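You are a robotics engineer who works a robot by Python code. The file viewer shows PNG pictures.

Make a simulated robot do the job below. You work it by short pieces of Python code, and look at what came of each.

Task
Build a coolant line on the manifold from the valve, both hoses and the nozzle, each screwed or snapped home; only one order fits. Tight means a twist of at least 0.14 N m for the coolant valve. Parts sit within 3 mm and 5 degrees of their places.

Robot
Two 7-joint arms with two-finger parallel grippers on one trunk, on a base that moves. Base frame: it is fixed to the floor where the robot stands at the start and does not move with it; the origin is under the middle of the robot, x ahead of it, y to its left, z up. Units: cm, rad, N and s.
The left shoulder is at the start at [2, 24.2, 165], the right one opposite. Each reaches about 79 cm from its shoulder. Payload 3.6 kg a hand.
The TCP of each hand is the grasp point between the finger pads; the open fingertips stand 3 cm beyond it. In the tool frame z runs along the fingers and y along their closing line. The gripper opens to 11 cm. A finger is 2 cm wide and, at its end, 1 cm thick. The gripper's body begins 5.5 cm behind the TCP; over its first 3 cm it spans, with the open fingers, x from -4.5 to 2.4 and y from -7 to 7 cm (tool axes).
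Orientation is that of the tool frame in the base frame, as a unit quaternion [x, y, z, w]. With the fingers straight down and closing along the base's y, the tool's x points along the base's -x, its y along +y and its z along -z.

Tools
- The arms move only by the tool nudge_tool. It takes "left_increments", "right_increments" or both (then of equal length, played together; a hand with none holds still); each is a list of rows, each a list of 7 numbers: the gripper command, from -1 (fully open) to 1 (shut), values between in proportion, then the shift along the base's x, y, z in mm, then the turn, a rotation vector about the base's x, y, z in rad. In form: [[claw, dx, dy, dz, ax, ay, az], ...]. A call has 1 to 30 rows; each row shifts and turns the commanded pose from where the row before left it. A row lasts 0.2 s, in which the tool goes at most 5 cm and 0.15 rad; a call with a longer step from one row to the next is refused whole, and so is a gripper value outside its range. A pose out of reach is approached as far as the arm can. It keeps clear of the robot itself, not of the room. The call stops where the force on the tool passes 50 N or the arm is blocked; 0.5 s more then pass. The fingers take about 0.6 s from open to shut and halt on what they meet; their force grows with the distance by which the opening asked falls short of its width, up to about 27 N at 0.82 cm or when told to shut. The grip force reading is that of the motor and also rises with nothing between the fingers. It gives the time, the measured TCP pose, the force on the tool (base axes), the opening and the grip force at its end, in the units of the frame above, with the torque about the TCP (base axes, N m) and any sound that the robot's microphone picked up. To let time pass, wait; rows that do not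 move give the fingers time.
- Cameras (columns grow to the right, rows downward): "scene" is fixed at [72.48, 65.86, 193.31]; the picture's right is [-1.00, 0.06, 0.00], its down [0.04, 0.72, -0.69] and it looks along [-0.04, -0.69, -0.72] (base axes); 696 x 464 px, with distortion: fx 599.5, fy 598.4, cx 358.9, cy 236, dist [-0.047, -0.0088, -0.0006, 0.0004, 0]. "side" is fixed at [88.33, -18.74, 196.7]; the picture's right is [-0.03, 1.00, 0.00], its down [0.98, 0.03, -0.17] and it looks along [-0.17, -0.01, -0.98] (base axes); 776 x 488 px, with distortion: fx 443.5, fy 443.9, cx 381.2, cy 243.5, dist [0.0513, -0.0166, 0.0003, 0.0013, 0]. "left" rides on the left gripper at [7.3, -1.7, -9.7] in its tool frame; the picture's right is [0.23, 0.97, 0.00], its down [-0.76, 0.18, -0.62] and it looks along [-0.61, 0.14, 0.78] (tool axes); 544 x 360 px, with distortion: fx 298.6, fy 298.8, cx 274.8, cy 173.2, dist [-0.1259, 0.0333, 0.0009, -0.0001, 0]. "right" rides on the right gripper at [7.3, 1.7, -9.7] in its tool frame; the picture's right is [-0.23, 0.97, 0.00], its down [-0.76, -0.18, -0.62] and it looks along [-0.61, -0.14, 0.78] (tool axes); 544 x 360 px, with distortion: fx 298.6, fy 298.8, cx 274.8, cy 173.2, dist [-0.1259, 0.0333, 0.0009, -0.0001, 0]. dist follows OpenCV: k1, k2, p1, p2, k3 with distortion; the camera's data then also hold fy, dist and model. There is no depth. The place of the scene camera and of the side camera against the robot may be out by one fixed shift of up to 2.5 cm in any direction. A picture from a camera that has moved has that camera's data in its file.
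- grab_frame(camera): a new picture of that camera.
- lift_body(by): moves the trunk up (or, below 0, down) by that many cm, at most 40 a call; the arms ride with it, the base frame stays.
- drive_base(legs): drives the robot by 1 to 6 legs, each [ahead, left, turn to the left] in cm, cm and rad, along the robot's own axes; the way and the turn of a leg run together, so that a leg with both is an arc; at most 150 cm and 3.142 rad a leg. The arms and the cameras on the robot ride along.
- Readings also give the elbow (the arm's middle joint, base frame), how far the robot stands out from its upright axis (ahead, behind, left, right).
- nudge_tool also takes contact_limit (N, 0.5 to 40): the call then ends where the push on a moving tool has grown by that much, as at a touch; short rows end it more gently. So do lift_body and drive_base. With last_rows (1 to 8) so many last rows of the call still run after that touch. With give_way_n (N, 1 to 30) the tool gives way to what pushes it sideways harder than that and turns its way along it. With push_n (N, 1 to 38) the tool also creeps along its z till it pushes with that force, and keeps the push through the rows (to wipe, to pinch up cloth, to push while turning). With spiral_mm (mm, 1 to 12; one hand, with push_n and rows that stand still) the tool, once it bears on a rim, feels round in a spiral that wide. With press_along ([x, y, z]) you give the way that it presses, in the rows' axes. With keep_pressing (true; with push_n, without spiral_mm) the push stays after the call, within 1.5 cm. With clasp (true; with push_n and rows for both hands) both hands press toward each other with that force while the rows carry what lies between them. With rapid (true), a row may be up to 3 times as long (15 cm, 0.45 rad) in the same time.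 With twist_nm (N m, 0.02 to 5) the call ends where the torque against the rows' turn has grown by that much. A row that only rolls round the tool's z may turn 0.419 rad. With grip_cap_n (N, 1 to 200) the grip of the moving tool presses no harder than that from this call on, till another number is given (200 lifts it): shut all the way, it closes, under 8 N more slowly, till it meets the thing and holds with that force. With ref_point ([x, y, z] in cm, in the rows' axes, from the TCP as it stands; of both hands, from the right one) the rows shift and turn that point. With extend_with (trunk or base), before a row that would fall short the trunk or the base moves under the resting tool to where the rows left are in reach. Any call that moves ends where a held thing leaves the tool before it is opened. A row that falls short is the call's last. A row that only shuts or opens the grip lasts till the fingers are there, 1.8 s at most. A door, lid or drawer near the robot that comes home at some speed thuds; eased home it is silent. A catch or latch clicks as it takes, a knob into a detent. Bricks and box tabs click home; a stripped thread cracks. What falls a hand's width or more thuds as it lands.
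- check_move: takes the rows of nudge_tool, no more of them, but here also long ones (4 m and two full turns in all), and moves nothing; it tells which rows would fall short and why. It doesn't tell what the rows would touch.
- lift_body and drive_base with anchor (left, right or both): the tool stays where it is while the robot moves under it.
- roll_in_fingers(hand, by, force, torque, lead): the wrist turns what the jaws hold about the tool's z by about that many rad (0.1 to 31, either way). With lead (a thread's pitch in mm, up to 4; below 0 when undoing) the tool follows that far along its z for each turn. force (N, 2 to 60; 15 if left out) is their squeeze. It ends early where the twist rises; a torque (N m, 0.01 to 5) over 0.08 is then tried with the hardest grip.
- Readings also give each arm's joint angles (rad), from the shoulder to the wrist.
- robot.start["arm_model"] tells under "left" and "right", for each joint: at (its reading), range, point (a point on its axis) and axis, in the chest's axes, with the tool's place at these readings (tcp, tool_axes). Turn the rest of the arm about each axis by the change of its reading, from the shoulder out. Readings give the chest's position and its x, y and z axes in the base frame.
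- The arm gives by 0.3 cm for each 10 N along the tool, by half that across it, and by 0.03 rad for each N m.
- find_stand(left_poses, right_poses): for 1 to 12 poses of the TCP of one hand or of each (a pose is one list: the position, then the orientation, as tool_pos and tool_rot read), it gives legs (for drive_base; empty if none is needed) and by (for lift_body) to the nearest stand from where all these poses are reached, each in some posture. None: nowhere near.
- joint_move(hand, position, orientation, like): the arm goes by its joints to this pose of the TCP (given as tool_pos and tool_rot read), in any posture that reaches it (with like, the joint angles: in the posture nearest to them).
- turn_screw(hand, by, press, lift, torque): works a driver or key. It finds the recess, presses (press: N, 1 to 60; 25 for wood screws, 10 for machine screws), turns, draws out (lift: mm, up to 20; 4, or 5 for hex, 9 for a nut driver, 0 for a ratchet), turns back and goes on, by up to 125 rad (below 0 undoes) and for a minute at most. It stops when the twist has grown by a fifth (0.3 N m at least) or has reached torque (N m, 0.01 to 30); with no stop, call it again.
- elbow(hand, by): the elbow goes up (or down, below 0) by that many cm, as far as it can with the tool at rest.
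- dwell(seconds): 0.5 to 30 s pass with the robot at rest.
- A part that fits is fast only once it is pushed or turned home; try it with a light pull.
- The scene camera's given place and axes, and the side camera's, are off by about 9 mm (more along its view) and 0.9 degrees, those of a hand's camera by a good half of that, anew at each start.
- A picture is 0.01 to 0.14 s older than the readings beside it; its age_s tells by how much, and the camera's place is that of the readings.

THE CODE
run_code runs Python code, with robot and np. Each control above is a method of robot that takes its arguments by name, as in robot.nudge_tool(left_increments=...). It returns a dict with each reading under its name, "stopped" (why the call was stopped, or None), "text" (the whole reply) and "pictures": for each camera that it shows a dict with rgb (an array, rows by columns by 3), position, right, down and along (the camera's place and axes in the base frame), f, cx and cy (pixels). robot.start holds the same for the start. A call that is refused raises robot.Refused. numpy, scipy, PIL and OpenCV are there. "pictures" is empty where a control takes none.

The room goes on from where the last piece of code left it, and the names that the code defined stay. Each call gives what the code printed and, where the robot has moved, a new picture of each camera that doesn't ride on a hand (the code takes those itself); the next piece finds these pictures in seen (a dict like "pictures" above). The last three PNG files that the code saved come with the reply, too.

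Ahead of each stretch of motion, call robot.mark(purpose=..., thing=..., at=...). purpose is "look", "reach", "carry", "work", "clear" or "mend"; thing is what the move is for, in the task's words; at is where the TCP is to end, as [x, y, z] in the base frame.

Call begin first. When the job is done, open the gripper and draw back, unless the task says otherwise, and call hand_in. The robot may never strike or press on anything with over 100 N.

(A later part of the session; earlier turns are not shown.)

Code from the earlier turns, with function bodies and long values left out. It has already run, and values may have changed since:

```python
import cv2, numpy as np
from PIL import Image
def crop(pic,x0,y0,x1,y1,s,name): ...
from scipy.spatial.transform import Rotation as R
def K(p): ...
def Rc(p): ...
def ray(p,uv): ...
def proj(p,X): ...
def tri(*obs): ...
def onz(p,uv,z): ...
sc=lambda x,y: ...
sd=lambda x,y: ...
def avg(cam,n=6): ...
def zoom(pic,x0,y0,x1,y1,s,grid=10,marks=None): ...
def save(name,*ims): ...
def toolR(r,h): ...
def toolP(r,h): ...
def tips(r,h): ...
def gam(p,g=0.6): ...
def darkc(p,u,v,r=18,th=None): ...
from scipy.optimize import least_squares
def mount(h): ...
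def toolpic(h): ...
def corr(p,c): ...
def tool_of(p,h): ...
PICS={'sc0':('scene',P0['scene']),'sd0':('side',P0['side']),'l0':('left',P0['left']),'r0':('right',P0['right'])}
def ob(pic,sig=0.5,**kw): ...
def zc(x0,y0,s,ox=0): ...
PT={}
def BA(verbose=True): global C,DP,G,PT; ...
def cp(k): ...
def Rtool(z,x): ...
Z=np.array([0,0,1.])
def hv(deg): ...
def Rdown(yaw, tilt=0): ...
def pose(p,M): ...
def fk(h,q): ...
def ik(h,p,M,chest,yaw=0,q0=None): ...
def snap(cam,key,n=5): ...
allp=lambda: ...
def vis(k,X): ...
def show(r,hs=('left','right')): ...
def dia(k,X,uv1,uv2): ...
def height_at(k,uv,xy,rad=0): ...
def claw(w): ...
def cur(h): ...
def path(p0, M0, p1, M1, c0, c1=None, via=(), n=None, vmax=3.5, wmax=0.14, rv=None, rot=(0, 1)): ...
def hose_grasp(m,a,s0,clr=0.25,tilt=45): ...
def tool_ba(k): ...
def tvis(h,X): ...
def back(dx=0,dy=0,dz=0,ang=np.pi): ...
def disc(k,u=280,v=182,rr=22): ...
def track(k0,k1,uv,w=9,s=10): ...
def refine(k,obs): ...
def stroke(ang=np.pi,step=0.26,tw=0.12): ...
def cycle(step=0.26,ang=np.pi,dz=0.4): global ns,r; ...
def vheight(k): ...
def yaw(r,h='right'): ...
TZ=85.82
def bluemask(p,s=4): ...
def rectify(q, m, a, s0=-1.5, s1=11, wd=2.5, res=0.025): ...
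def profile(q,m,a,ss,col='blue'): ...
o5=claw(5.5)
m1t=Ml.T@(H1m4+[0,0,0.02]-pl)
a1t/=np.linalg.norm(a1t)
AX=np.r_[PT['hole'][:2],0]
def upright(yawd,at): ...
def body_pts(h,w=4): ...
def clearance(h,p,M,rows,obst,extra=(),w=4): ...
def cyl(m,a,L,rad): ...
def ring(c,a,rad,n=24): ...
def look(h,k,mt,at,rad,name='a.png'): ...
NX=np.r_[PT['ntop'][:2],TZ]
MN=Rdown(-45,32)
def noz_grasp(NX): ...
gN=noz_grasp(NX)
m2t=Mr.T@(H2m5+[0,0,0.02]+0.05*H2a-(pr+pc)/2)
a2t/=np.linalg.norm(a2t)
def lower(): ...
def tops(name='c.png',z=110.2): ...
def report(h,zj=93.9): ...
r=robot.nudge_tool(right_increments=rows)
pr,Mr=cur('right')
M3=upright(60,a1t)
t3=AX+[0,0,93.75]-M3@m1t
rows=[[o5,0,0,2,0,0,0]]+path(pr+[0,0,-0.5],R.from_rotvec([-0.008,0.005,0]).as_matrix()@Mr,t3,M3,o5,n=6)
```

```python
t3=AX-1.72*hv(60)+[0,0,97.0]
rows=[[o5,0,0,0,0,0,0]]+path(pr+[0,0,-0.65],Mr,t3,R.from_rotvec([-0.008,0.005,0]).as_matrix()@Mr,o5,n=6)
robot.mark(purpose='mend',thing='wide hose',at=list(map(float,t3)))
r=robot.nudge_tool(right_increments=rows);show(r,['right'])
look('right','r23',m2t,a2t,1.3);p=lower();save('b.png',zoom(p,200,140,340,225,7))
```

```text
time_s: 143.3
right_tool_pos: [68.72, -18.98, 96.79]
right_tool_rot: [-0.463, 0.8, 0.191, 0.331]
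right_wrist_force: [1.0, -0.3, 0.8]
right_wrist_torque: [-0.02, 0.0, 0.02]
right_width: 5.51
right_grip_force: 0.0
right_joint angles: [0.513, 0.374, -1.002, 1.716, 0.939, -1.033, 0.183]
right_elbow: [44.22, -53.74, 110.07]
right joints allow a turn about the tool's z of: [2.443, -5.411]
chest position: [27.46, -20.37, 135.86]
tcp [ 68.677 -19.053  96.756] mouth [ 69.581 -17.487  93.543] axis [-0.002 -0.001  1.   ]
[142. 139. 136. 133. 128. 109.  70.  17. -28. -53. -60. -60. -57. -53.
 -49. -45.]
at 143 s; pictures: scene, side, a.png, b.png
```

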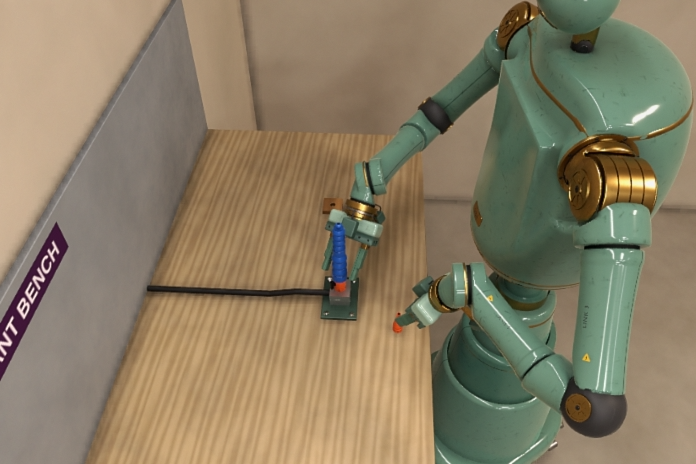

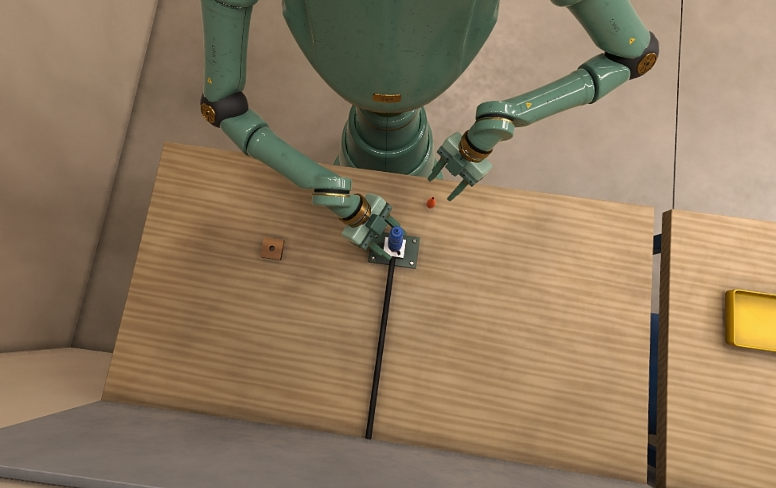

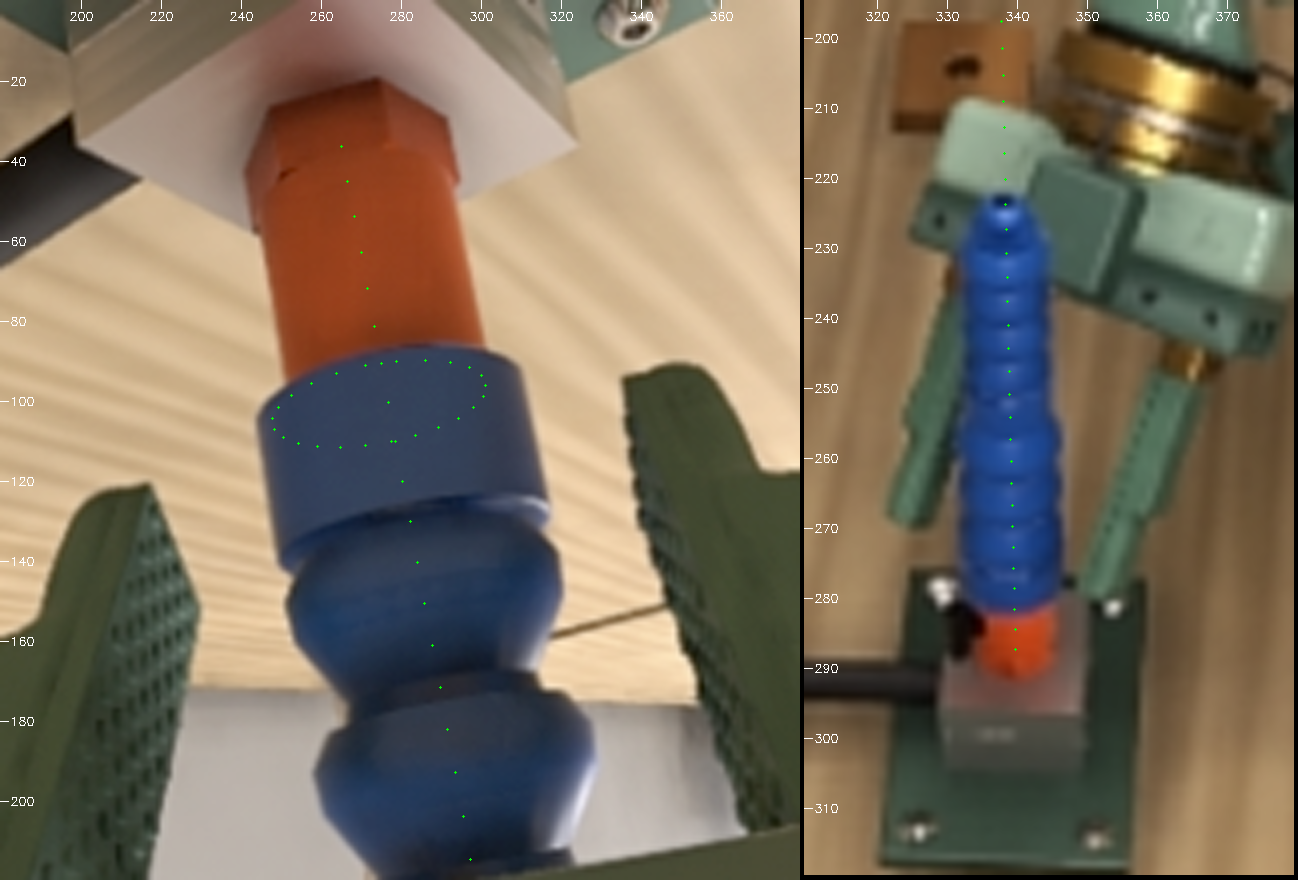

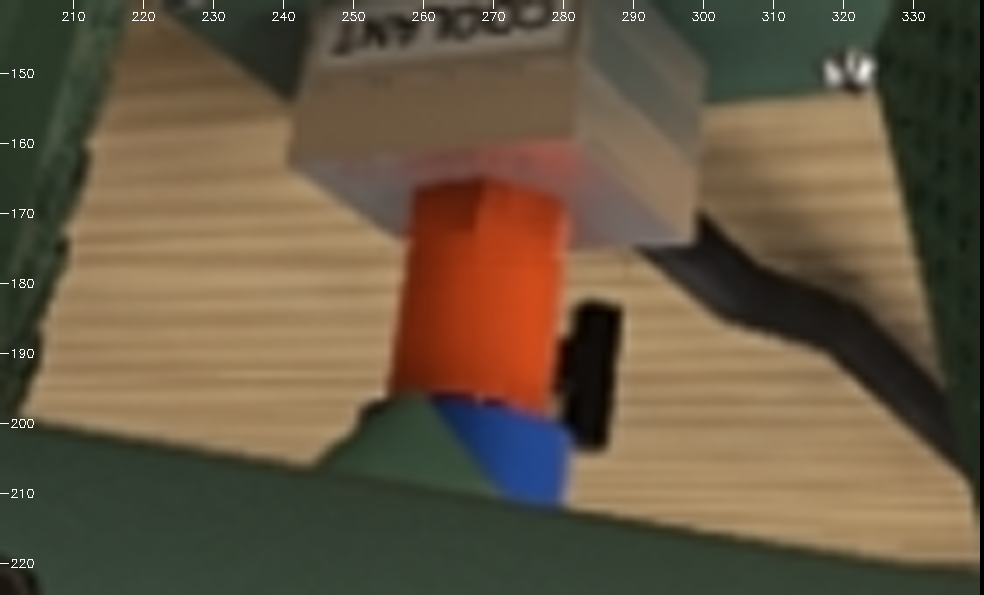

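```python
a=zc(180,0,4)
def lateral(h,uv1,uv2,mt,at):
    q=corr(toolpic(h),C[h]);o_,d1=ray(q,uv1);_,d2=ray(q,uv2)
    n=np.cross(at,[0,1,0.]);d1=d1-at*(d1@at);d2=d2-at*(d2@at);d=d1/np.linalg.norm(d1)+d2/np.linalg.norm(d2)
    X=o_+d*((mt-o_)@n)/(d@n);return X[1],2*np.linalg.norm(X-o_)*np.sin(np.arccos(d1@d2/np.linalg.norm(d1)/np.linalg.norm(d2))/2)
pr,Mr=cur('right');mt=Mr.T@(AX+[0,0,93.5]-pr);print(mt)
y1=lateral('right',a(267,480),a(535,435),mt,a2t);y2=lateral('right',a(314,780),a(597,740),mt,a2t);y0=lateral('right',a(203,160),a(460,150),m2t,a2t);print(y1,y2,y0)
dy=(y1[0]+y2[0])/2;d=Mr[:,1]*dy*10;print(d)
r=robot.nudge_tool(right_increments=[[claw(4.4),float(d[0]),float(d[1]),1.5,0,0,0],[claw(3.9),0,0,0.5,0,0,0]]);snap('right','r24')
q=corr(toolpic('right'),C['right']);q['rgb']=PICS['r24'][1]['rgb']
im,S,W,n=rectify(q,mt*[1,0,1],a2t,s0=-4,s1=7);f=im.astype(float)
for s_ in(-2.5,-2,-1.5):
    c=(f[...,0]>2*f[...,1])[:,np.argmin(abs(S-s_))];print(s_,(W[c].max()+W[c].min())/2,W[c].max()-W[c].min(),n)
im[len(W)//2,::3]=255;Image.fromarray(cv2.resize(im,None,fx=3,fy=3)).save('a.png')
```

```text
[1.127 0.125 3.474]
(np.float64(0.15737221376695754), np.float64(3.1875371197133204)) (np.float64(0.15232173005520866), np.float64(3.2198180356889745)) (np.float64(-0.030599360323619873), np.float64(3.213417848399966))
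[-1.342  0.772 -0.002]
-2.5 -0.012500000000008837 2.3249999999999917 [ 0.074 -0.995 -0.073]
-2 -0.025000000000008793 2.3499999999999917 [ 0.074 -0.995 -0.073]
-1.5 -0.025000000000008793 2.3499999999999917 [ 0.074 -0.995 -0.073]
at 144 s; pictures: scene, side, a.png
```

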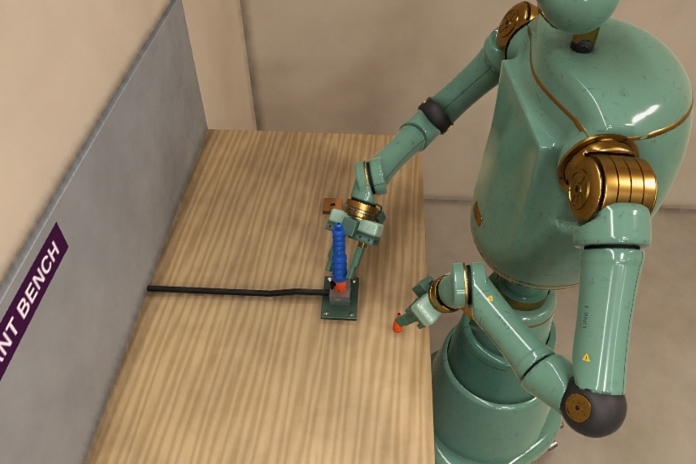

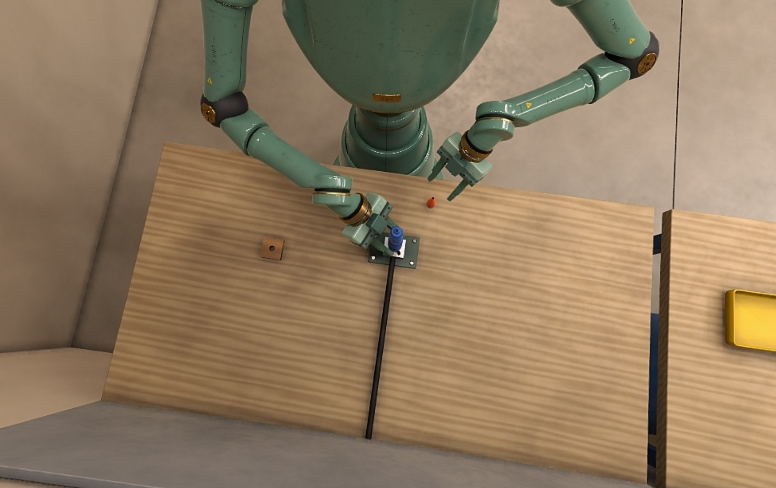

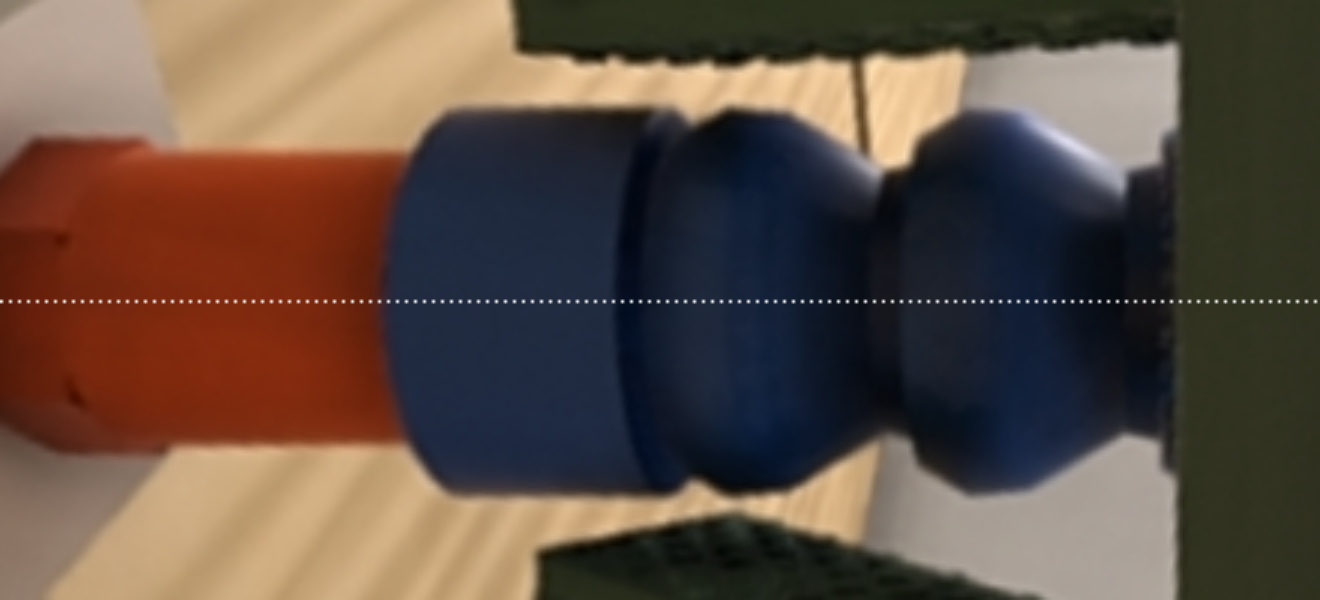

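```python
robot.mark(purpose='work',thing='wide hose',at=[68.55,-19.0,97.0])
r=robot.nudge_tool(right_increments=[[claw(3.5),-0.25,0.15,0,0,0,0]]+[[1,0,0,0,0,0,0]]*3);report('right');print(r['right_width'])
if 'pop' not in r['text']:
    r=robot.nudge_tool(right_increments=[[1,0,0,1.0,0,0,0]]*3+[[1,0,0,0,0,0,0]]*3);report('right')
look('right','r25',m2t,a2t,1.3)
```

```text
F [ 1.7  -1.64 -0.15] T [-0.04 -0.02 -0.04] T at lower joint [ 0.013  0.031 -0.002] pos [68.59, -19.0, 97.0] []
3.21
F [ 0.16 -2.56 -0.91] T [-0.08  0.   -0.01] T at lower joint [ 0.022 -0.002  0.015] pos [68.51, -18.93, 97.4] ['heard: pop']
tcp [ 68.486 -18.962  97.401] mouth [ 69.388 -17.409  94.182] axis [0.    0.003 1.   ]
at 147 s; pictures: scene, side, a.png
```

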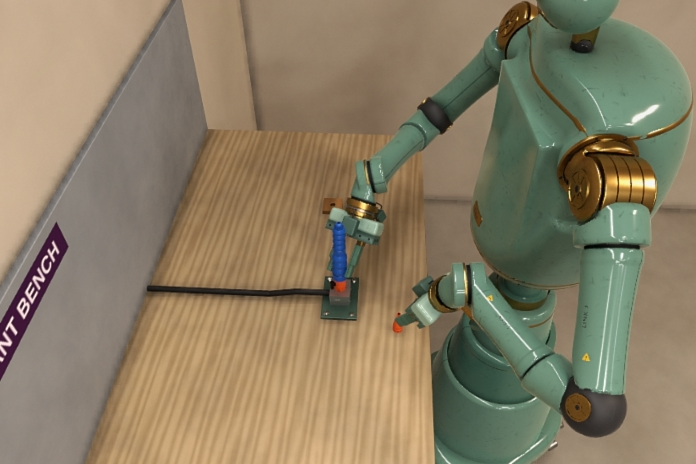

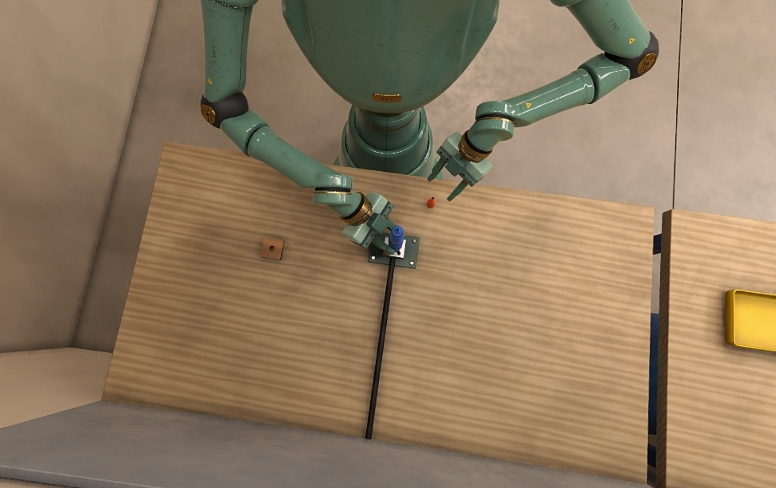

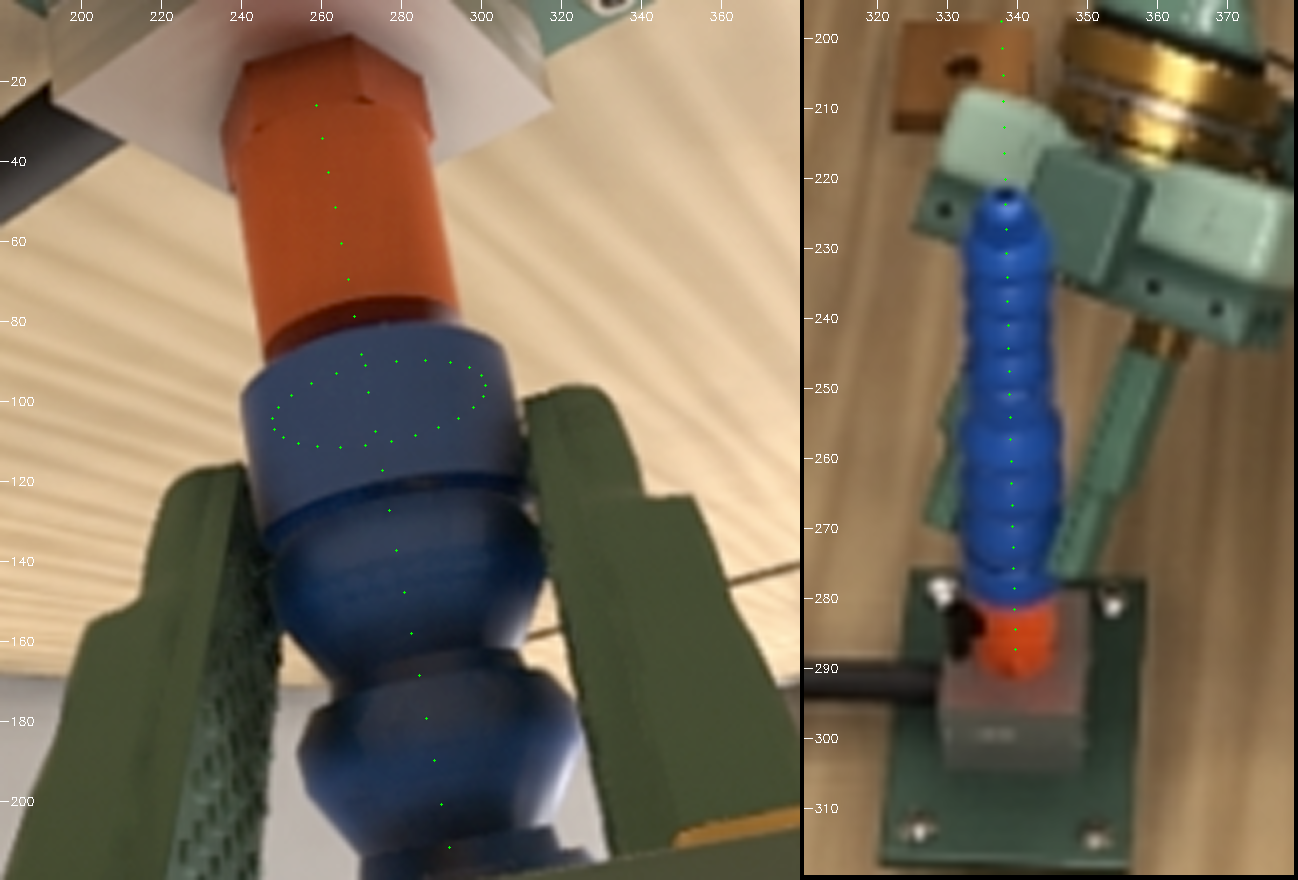

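```python
robot.mark(purpose='mend',thing='wide hose',at=[68.5,-19.0,101.5])
r=robot.nudge_tool(right_increments=[[1,0,-0.3,3,0,0,0],[1,0,-0.3,7,0,0,0],[1,0,0,10,0,0,0],[1,0,0,11,0,0,0],[1,0,0,8,0,0,0],[1,0,0,3,0,0,0]]);show(r,['right'])
m3t=np.array([1.2,0,3.56])
look('right','r26',m3t,a2t,1.62);p=avg('left');save('b.png',zoom(p,200,140,340,225,7))
```

```text
time_s: 148.3
right_tool_pos: [68.49, -18.93, 101.72]
right_tool_rot: [-0.462, 0.801, 0.19, 0.33]
right_wrist_force: [0.2, 0.0, -1.4]
right_wrist_torque: [0.0, -0.02, 0.02]
right_width: 3.21
right_grip_force: 27.1
right_joint angles: [0.567, 0.387, -0.981, 1.843, 1.0, -1.192, 0.314]
right_elbow: [45.5, -54.34, 110.72]
right joints allow a turn about the tool's z of: [2.618, -5.411]
chest position: [27.47, -20.36, 135.86]
tcp [ 68.557 -18.91  101.665] mouth [ 69.388 -17.475  98.293] axis [-0.     0.001  1.   ]
at 148 s; pictures: scene, side, a.png, b.png
```

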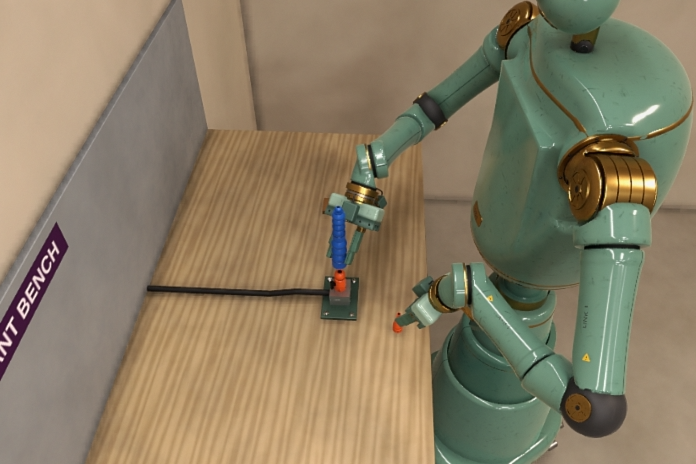

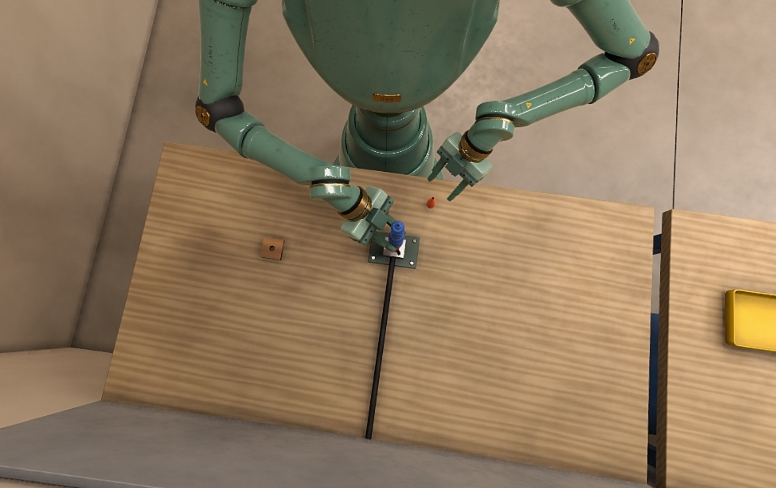

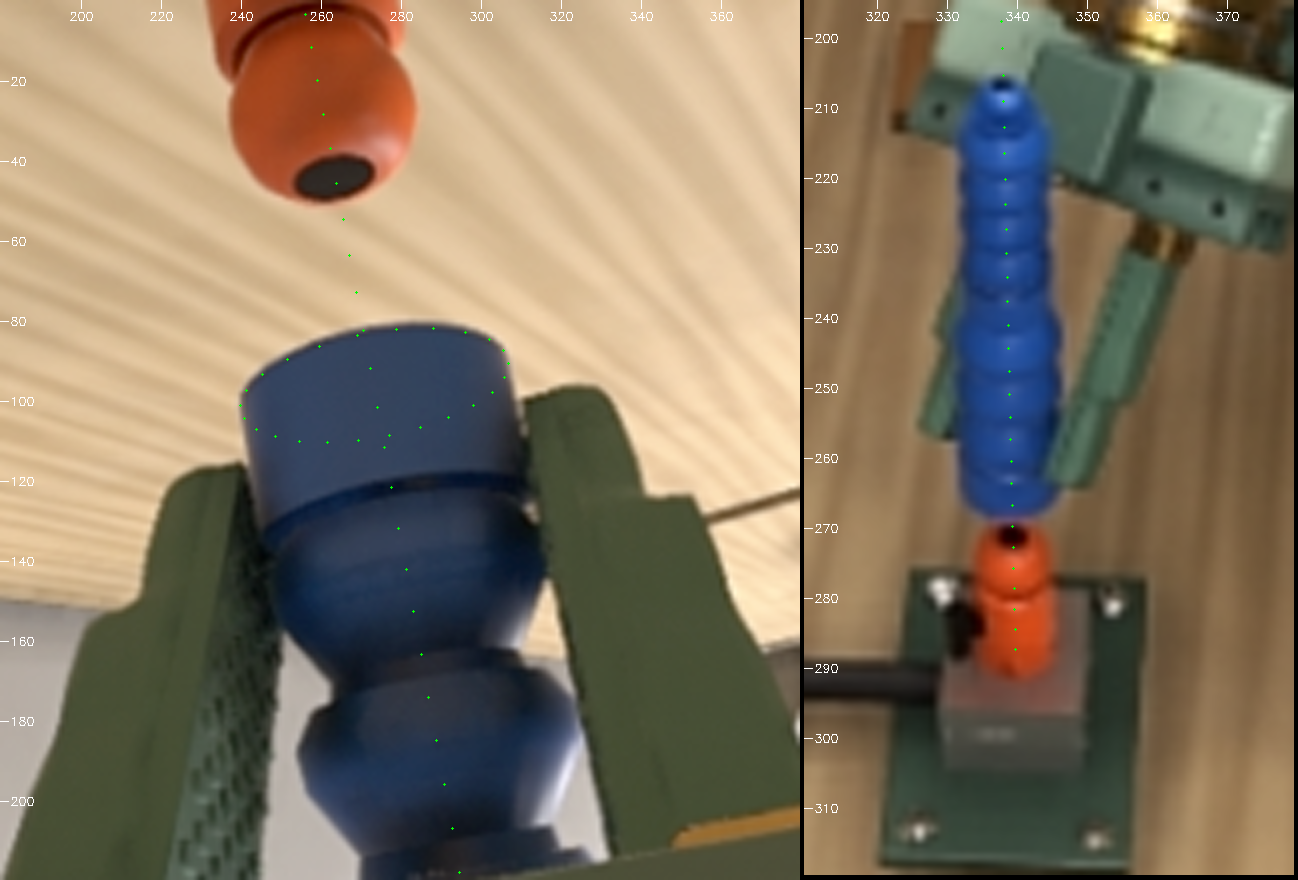

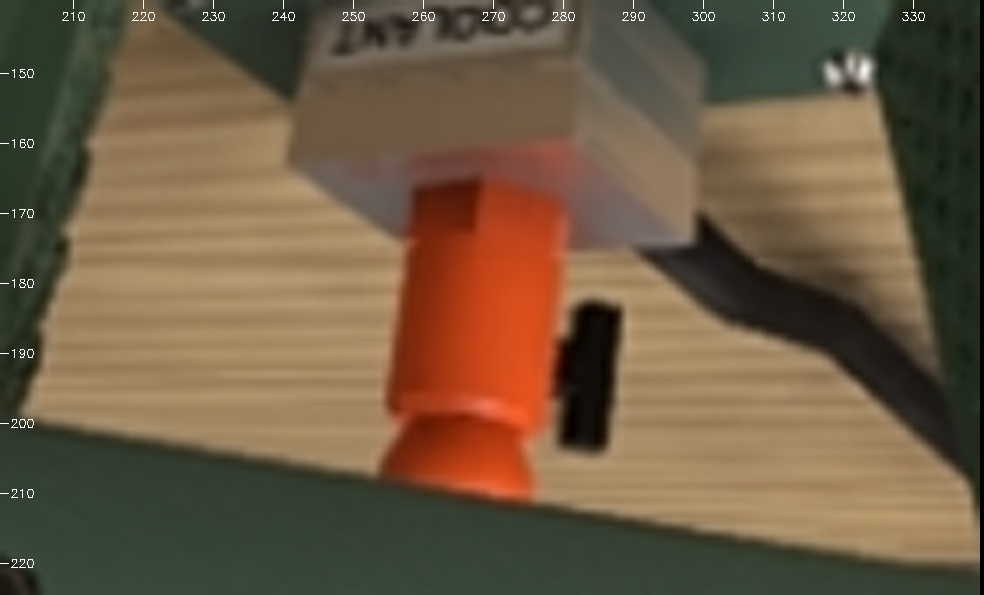

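```python
robot.mark(purpose='work',thing='wide hose',at=[68.55,-19.0,96.9])
def gap():
    p=avg('right',4);q=corr(toolpic('right'),C['right']);q['rgb']=p['rgb']
    im,S,W,n=rectify(q,m3t,a2t,s0=-6,s1=1,res=0.01);f=im.astype(float)[200:300].mean(0)
    g=f[:,0]-f[:,2];e=np.diff(cv2.GaussianBlur(f[:,2:3],(0,0),3)[:,0])
    print('hex bottom',round(S[np.argmin(e[:250])],3),'mouth',round(S[400+np.argmax(g[400:]<0)],3));return p
rows=[[1,0,-0.1,-z,0,0,0] for z in(4,8,9,8,6,4)]+[[1,0,0,-z,0,0,0] for z in(3,2,1.5,1)]+[[1,0,0,0,0,0,0]]*2
r=robot.nudge_tool(right_increments=rows);report('right');gap()
r=robot.nudge_tool(right_increments=[[1,0.05,0.06,-1,0,0,0]]*8+[[1,0,0,0,0,0,0]]*3);report('right');p=gap()
save('a.png',zoom(gam(p,0.75),180,0,380,220,4,grid=20))
```

```text
F [-0.39 -0.73  3.04] T [ 0.01 -0.01 -0.03] T at lower joint [-0.009  0.004 -0.029] pos [68.49, -18.99, 97.27] []
hex bottom -4.74 mouth -0.82
F [-5.93 -4.75 19.37] T [0.08 0.04 0.  ] T at lower joint [-0.062  0.025 -0.047] pos [68.53, -19.05, 96.99] ['heard: snap']
hex bottom -4.62 mouth -0.78
at 153 s; pictures: scene, side, a.png
```

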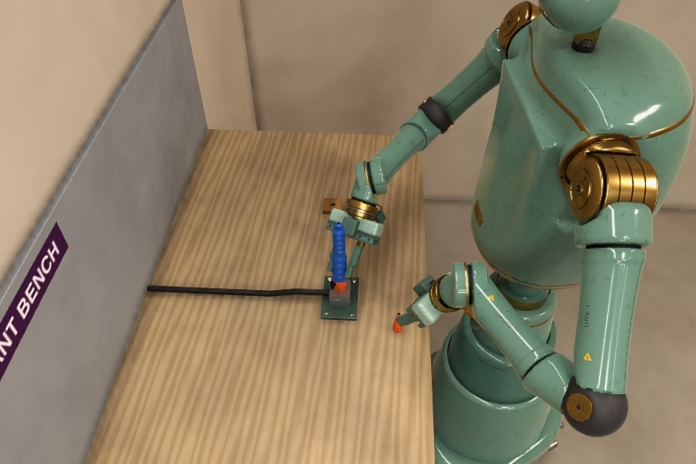

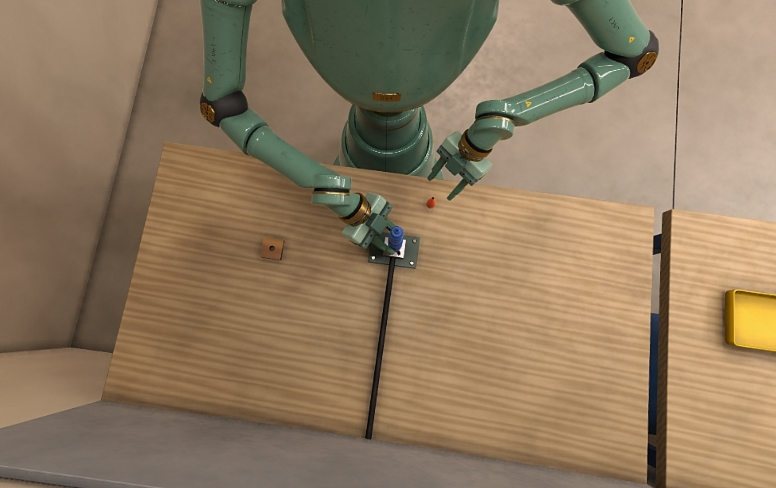

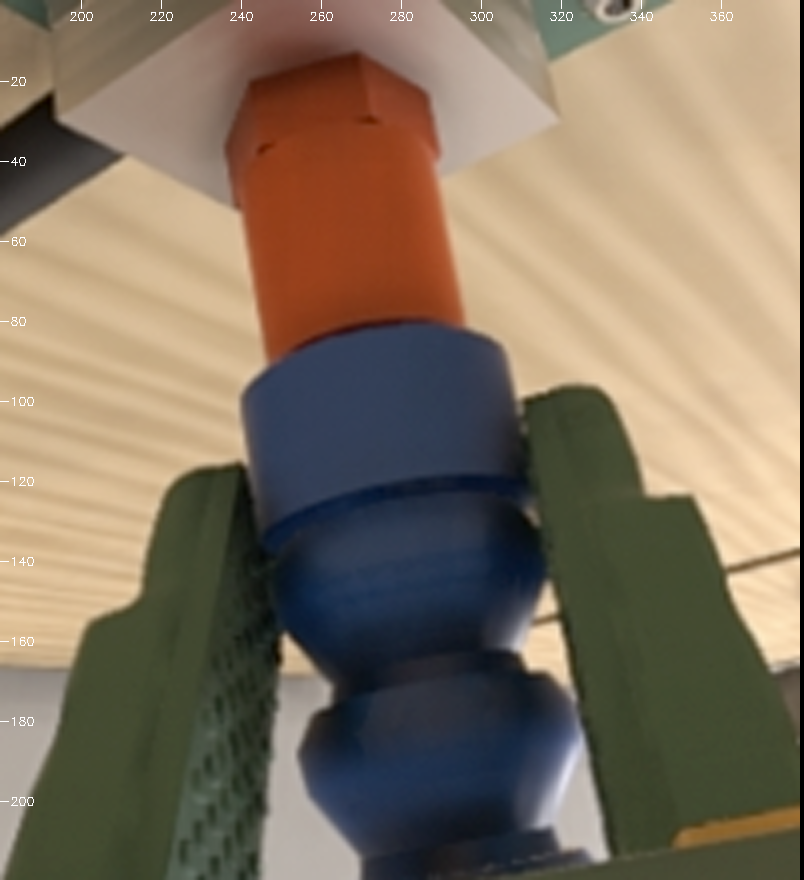

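```python
r=robot.nudge_tool(right_increments=[[1,-0.13,-0.13,1.5,0,0,0]]*5+[[1,0,0,0,0,0,0]]*3);report('right');gap()
for i in range(4):
    F=np.array(r['right_mean force'])
    if 'pop' in r['text'] or F[2]<-2.8:break
    dz=float(np.clip((F[2]+3.3)/2.3,0.5,1.2));dx,dy=np.clip(F[:2]*0.07,-.25,.25)
    r=robot.nudge_tool(right_increments=[[1,float(dx),float(dy),dz,0,0,0]]+[[1,0,0,0,0,0,0]]*3);report('right');gap()
```

```text
F [-1.68 -2.65  4.76] T [ 0.14 -0.1   0.05] T at lower joint [ 0.152 -0.111  0.048] pos [68.53, -19.03, 97.0] []
hex bottom -4.61 mouth -0.79
F [-0.77 -1.2   1.23] T [ 0.12 -0.09  0.04] T at lower joint [ 0.139 -0.103  0.039] pos [68.53, -19.03, 97.01] []
hex bottom -4.61 mouth -0.8
F [ 1.18 -0.09 -2.1 ] T [ 0.06 -0.1   0.01] T at lower joint [ 0.094 -0.081  0.028] pos [68.53, -19.02, 97.01] []
hex bottom -4.61 mouth -0.8
F [-1.39 -1.01 -5.31] T [ 0.04 -0.02 -0.02] T at lower joint [ 0.149 -0.109 -0.032] pos [68.54, -19.02, 97.01] []
hex bottom -4.6 mouth -0.8
at 158 s; pictures: scene, side
```

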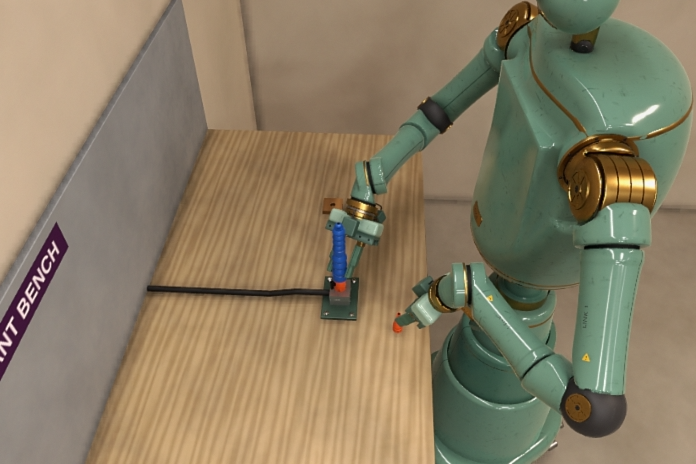

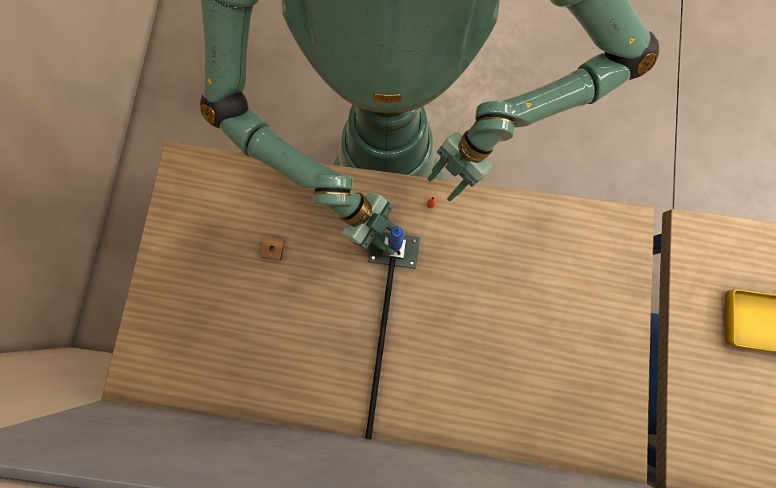

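```python
snap('left','l14')
o1,im1,n=profile(cp('l14'),NX,Z,[0.5,1,1.5,2,3,4,5],col='o');print(o1.T,n)
pl=tool_of(PICS['l14'][1],'left')[0];Ml=cur('left')[1];pr,Mr=cur('right');print(pl,cur('left')[0])
hb=-hv(60);pR=pr+14*hb+[0,0,8]
rowsR=[[o5,0,0,-2,0,0,0],[o5,0,0,0,0,0,0]]+path(pr,Mr,pR,Mr,o5,via=[pr+8*hb+[0,0,1.5]],n=10)
o45=claw(5.0)
rowsL=[[o5,0,0,0,0,0,0]]*2+path(pl,Ml,gN+[0,0,0.7],MN,o5,o45,n=10)
robot.mark(purpose='reach',thing='nozzle',at=list(map(float,gN)))
r=robot.nudge_tool(left_increments=rowsL,right_increments=rowsR);show(r)
snap('left','l15');snap('right','r27')
save('a.png',zoom(PICS['l15'][1],190,50,370,225,4,grid=20,marks=vis('l15',np.vstack([ring(NX,Z,1.1),[NX,PT['ntop']]]))),zoom(PICS['r27'][1],180,0,380,225,3.2,grid=20))
print(tool_of(PICS['l15'][1],'left')[0],cur('left')[0],gN)
```

```text
[[0.5   1.    1.5   2.    3.    4.    5.   ]
 [0.062 0.075 0.062 0.075 0.062 0.075 0.075]
 [2.125 2.15  2.125 2.05  1.625 1.2   0.8  ]] [-0.602 -0.799  0.   ]
[54.302 -5.882 96.318] [54.356 -5.976 96.309]
time_s: 160.3
left_tool_pos: [56.35, -7.77, 89.91]
left_tool_rot: [0.368, 0.888, -0.106, 0.256]
left_wrist_force: [-1.2, 0.5, -0.1]
left_wrist_torque: [0.0, -0.02, 0.02]
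left_width: 4.89
left_grip_force: 0.1
left_joint angles: [0.168, 0.763, -1.019, 2.056, 0.592, -1.066, 0.644]
left_elbow: [34.65, 23.45, 112.15]
right_tool_pos: [61.51, -31.24, 104.95]
right_tool_rot: [-0.463, 0.8, 0.191, 0.33]
right_wrist_force: [0.7, -0.1, -0.4]
right_wrist_torque: [0.0, 0.01, 0.02]
right_width: 5.48
right_grip_force: 0.1
right_joint angles: [0.407, 0.86, -0.864, 2.262, 1.124, -1.105, 0.314]
right_elbow: [38.91, -66.79, 116.08]
left joints allow a turn about the tool's z of: [5.061, -3.142]
right joints allow a turn about the tool's z of: [2.967, -4.712]
chest position: [27.55, -20.26, 135.92]
[56.433 -7.773 89.922] [56.392 -7.771 89.916] [56.464 -7.691 89.194]
at 160 s; pictures: scene, side, a.png
```

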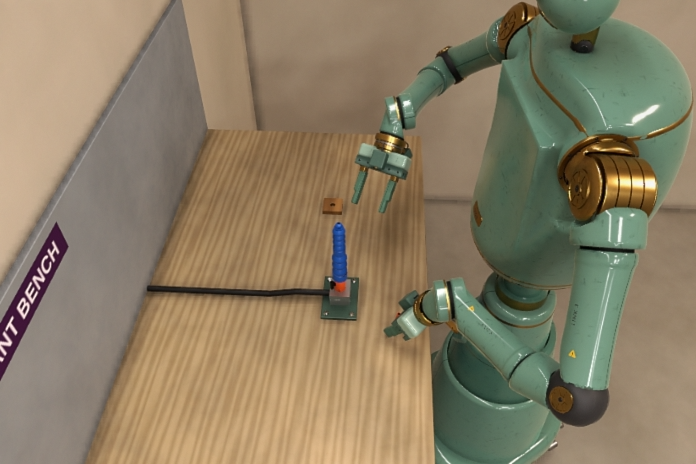

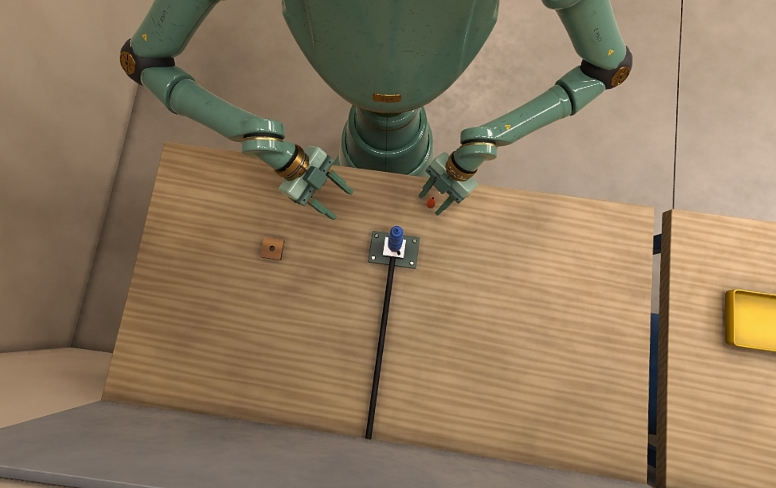

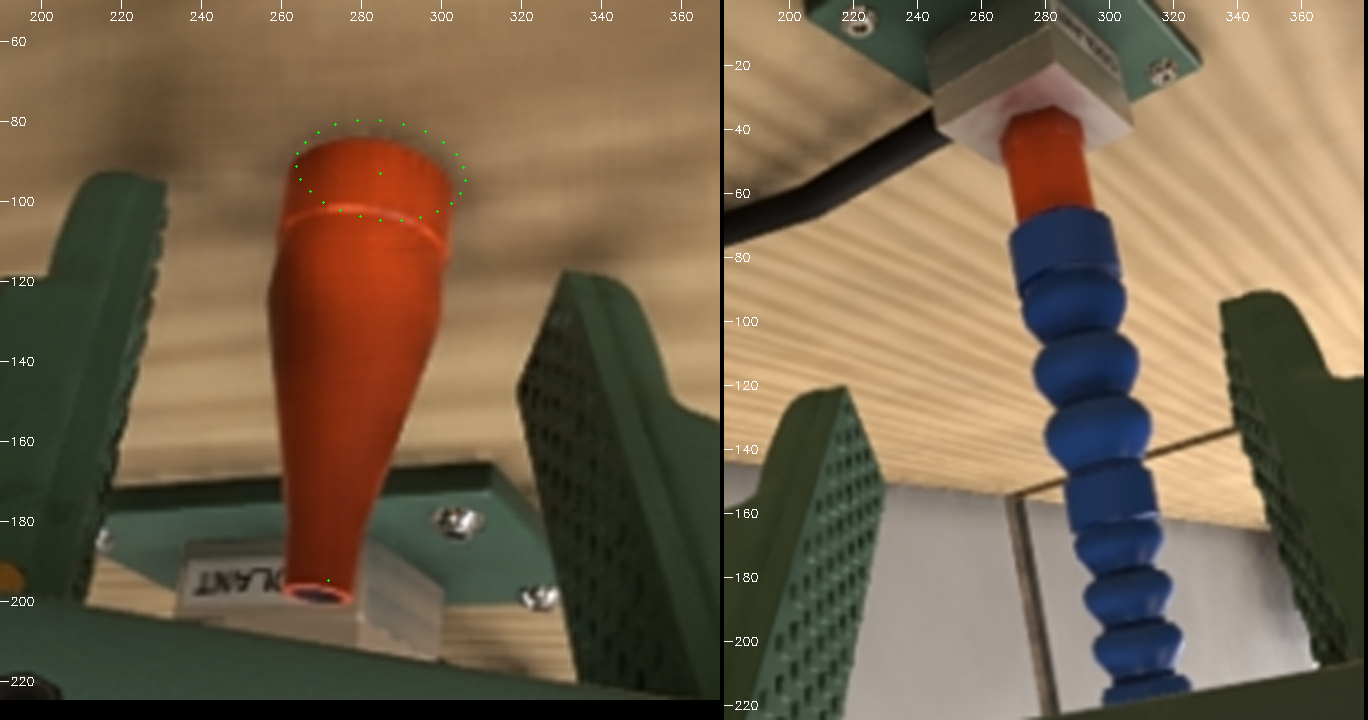

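```python
a=zc(190,50,4);q=cp('l15');pl=tool_of(PICS['l15'][1],'left')[0];Ml=cur('left')[1]
HN=PT['ntop'][2]-TZ
def f(X):
    v=q['position']-X;v[2]=0;v/=np.linalg.norm(v)
    return np.r_[(proj(q,X+HN*Z)[0]-a(318,595))/0.4,(proj(q,X+1.08*v)[0][1]-a(372,139)[1])/0.5,(X-NX)/0.15]
Xn=least_squares(f,NX).x;print(Xn-NX)
d=(noz_grasp(Xn)-pl)*10;print(d)
r=robot.nudge_tool(left_increments=[[claw(4.0),*map(float,d*0.6),0,0,0],[claw(3.2),*map(float,d*0.4),0,0,0],[claw(2.7),0,0,0,0,0,0]]+[[1,0,0,0,0,0,0]]*2);show(r,['left'])
snap('left','l16');pl,Ml=cur('left')
ant=Ml.T@Z;mnt=MN.T@(NX-gN);print(ant,mnt)
save('a.png',zoom(gam(PICS['l16'][1],0.8),190,50,370,225,5,grid=20,marks=tvis('left',np.vstack([ring(mnt,ant,1.08),[mnt+s*ant for s in(0,1,2,3,4,5,HN)]]))))
```

```text
[ 0.055 -0.154  0.159]
[ 0.862 -0.728 -5.686]
time_s: 161.9
left_tool_pos: [56.57, -7.84, 89.32]
left_tool_rot: [0.369, 0.887, -0.107, 0.255]
left_wrist_force: [-0.1, 0.0, 0.2]
left_mean force: [0.06, 0.05, -0.03]
left_wrist_torque: [0.0, -0.03, 0.0]
left_width: 2.08
left_grip_force: 27.0
left_joint angles: [0.166, 0.752, -1.023, 2.033, 0.583, -1.051, 0.634]
left_elbow: [34.57, 23.52, 111.93]
left joints allow a turn about the tool's z of: [5.061, -3.142]
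chest position: [27.55, -20.27, 135.92]
[-0.533 -0.002 -0.846] [ 0.777 -0.     3.493]
at 162 s; pictures: scene, side, a.png
```

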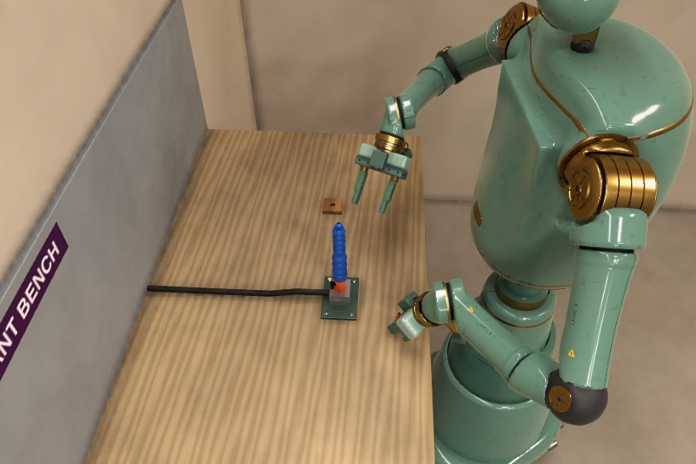

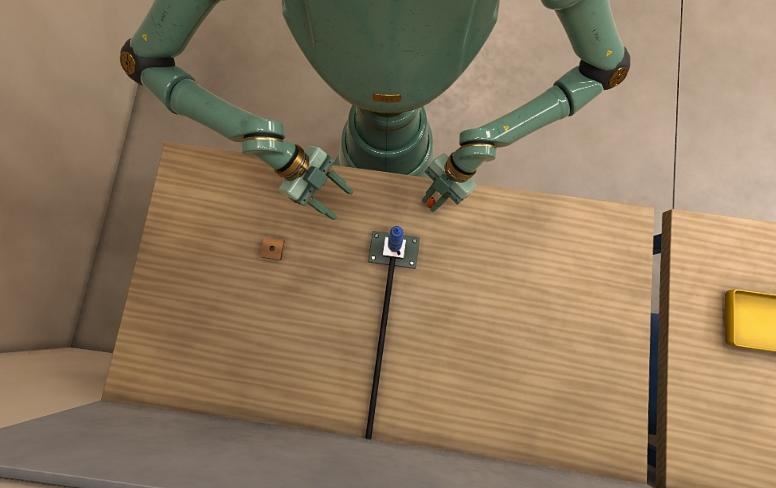

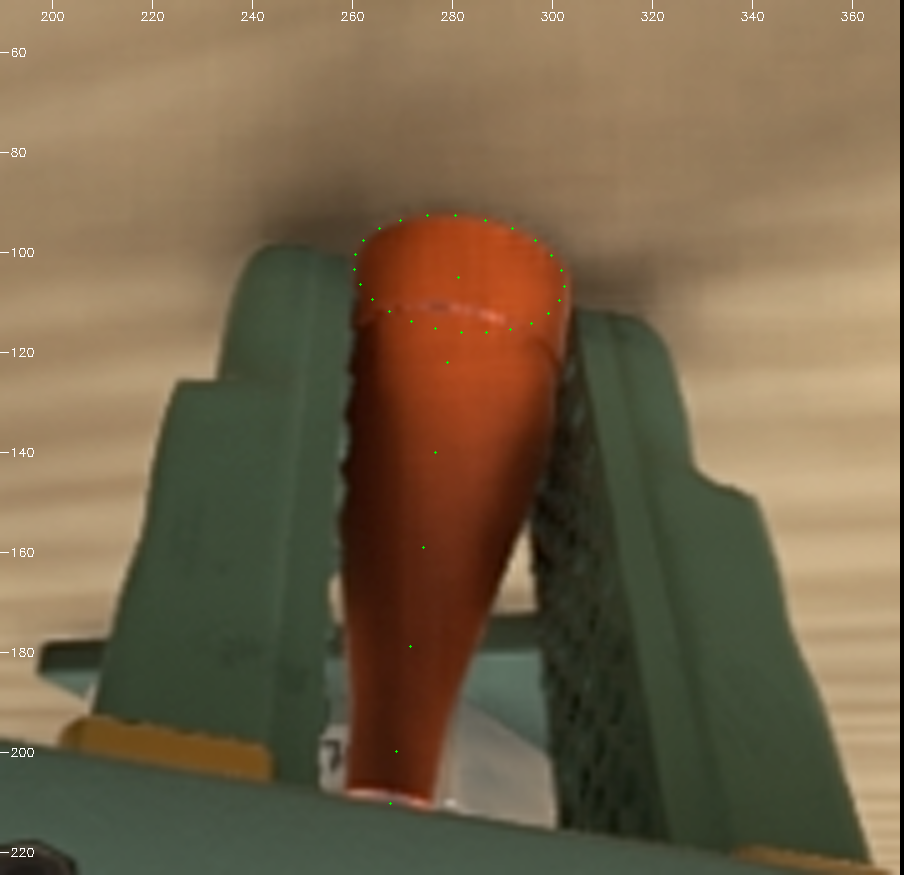

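```python
tops('b.png',z=110.1)
MN2=R.from_rotvec(np.cross(Ml@ant,Z)).as_matrix()@Ml
tN=AX+[0.02,0.05,111.2]-MN2@mnt
rows=path(pl,Ml,tN,MN2,1,via=[pl+[0.5,0,12],tN+[-2,8,8]],vmax=3.2)
print(len(rows),tN,clearance('left',pl,Ml,rows,{'hose':(AX,1.3,110.15)},[cyl(mnt,ant,5.4,1.1)],w=2.1))
t=robot.check_move(left_increments=rows+[[1,0,0,-30,0,0,0]])['text'];print(t)
if 'every row' in t:
    robot.mark(purpose='carry',thing='nozzle',at=list(map(float,tN)))
    r=robot.nudge_tool(left_increments=rows);show(r,['left'])
    look('left','l17',mnt,ant,1.08);tops(z=116.6)
```

```text
top [  0.063   0.063 110.195] [0.04, 0.04]
18 [ 68.573 -16.652 114.57 ] {'hose': 1.0, 'table': 0.4}
every row is in reach
time_s: 165.8
left_tool_pos: [68.62, -16.68, 114.7]
left_tool_rot: [0.369, 0.887, -0.107, 0.255]
left_wrist_force: [0.4, 0.4, 0.2]
left_wrist_torque: [0.02, 0.01, 0.02]
left_width: 2.07
left_grip_force: 26.8
left_joint angles: [0.904, 0.459, -0.958, 2.105, 1.438, -1.906, 1.093]
left_elbow: [52.74, 15.32, 118.5]
left joints allow a turn about the tool's z of: [4.189, -1.92]
chest position: [27.54, -20.28, 135.95]
tcp [ 68.669 -16.636 114.711] mouth [ 69.511 -17.491 111.34 ] axis [ 0. -0.  1.]
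top [ -0.098  -0.005 116.052] [0.51, 0.51]
at 166 s; pictures: scene, side, b.png, a.png, c.png
```

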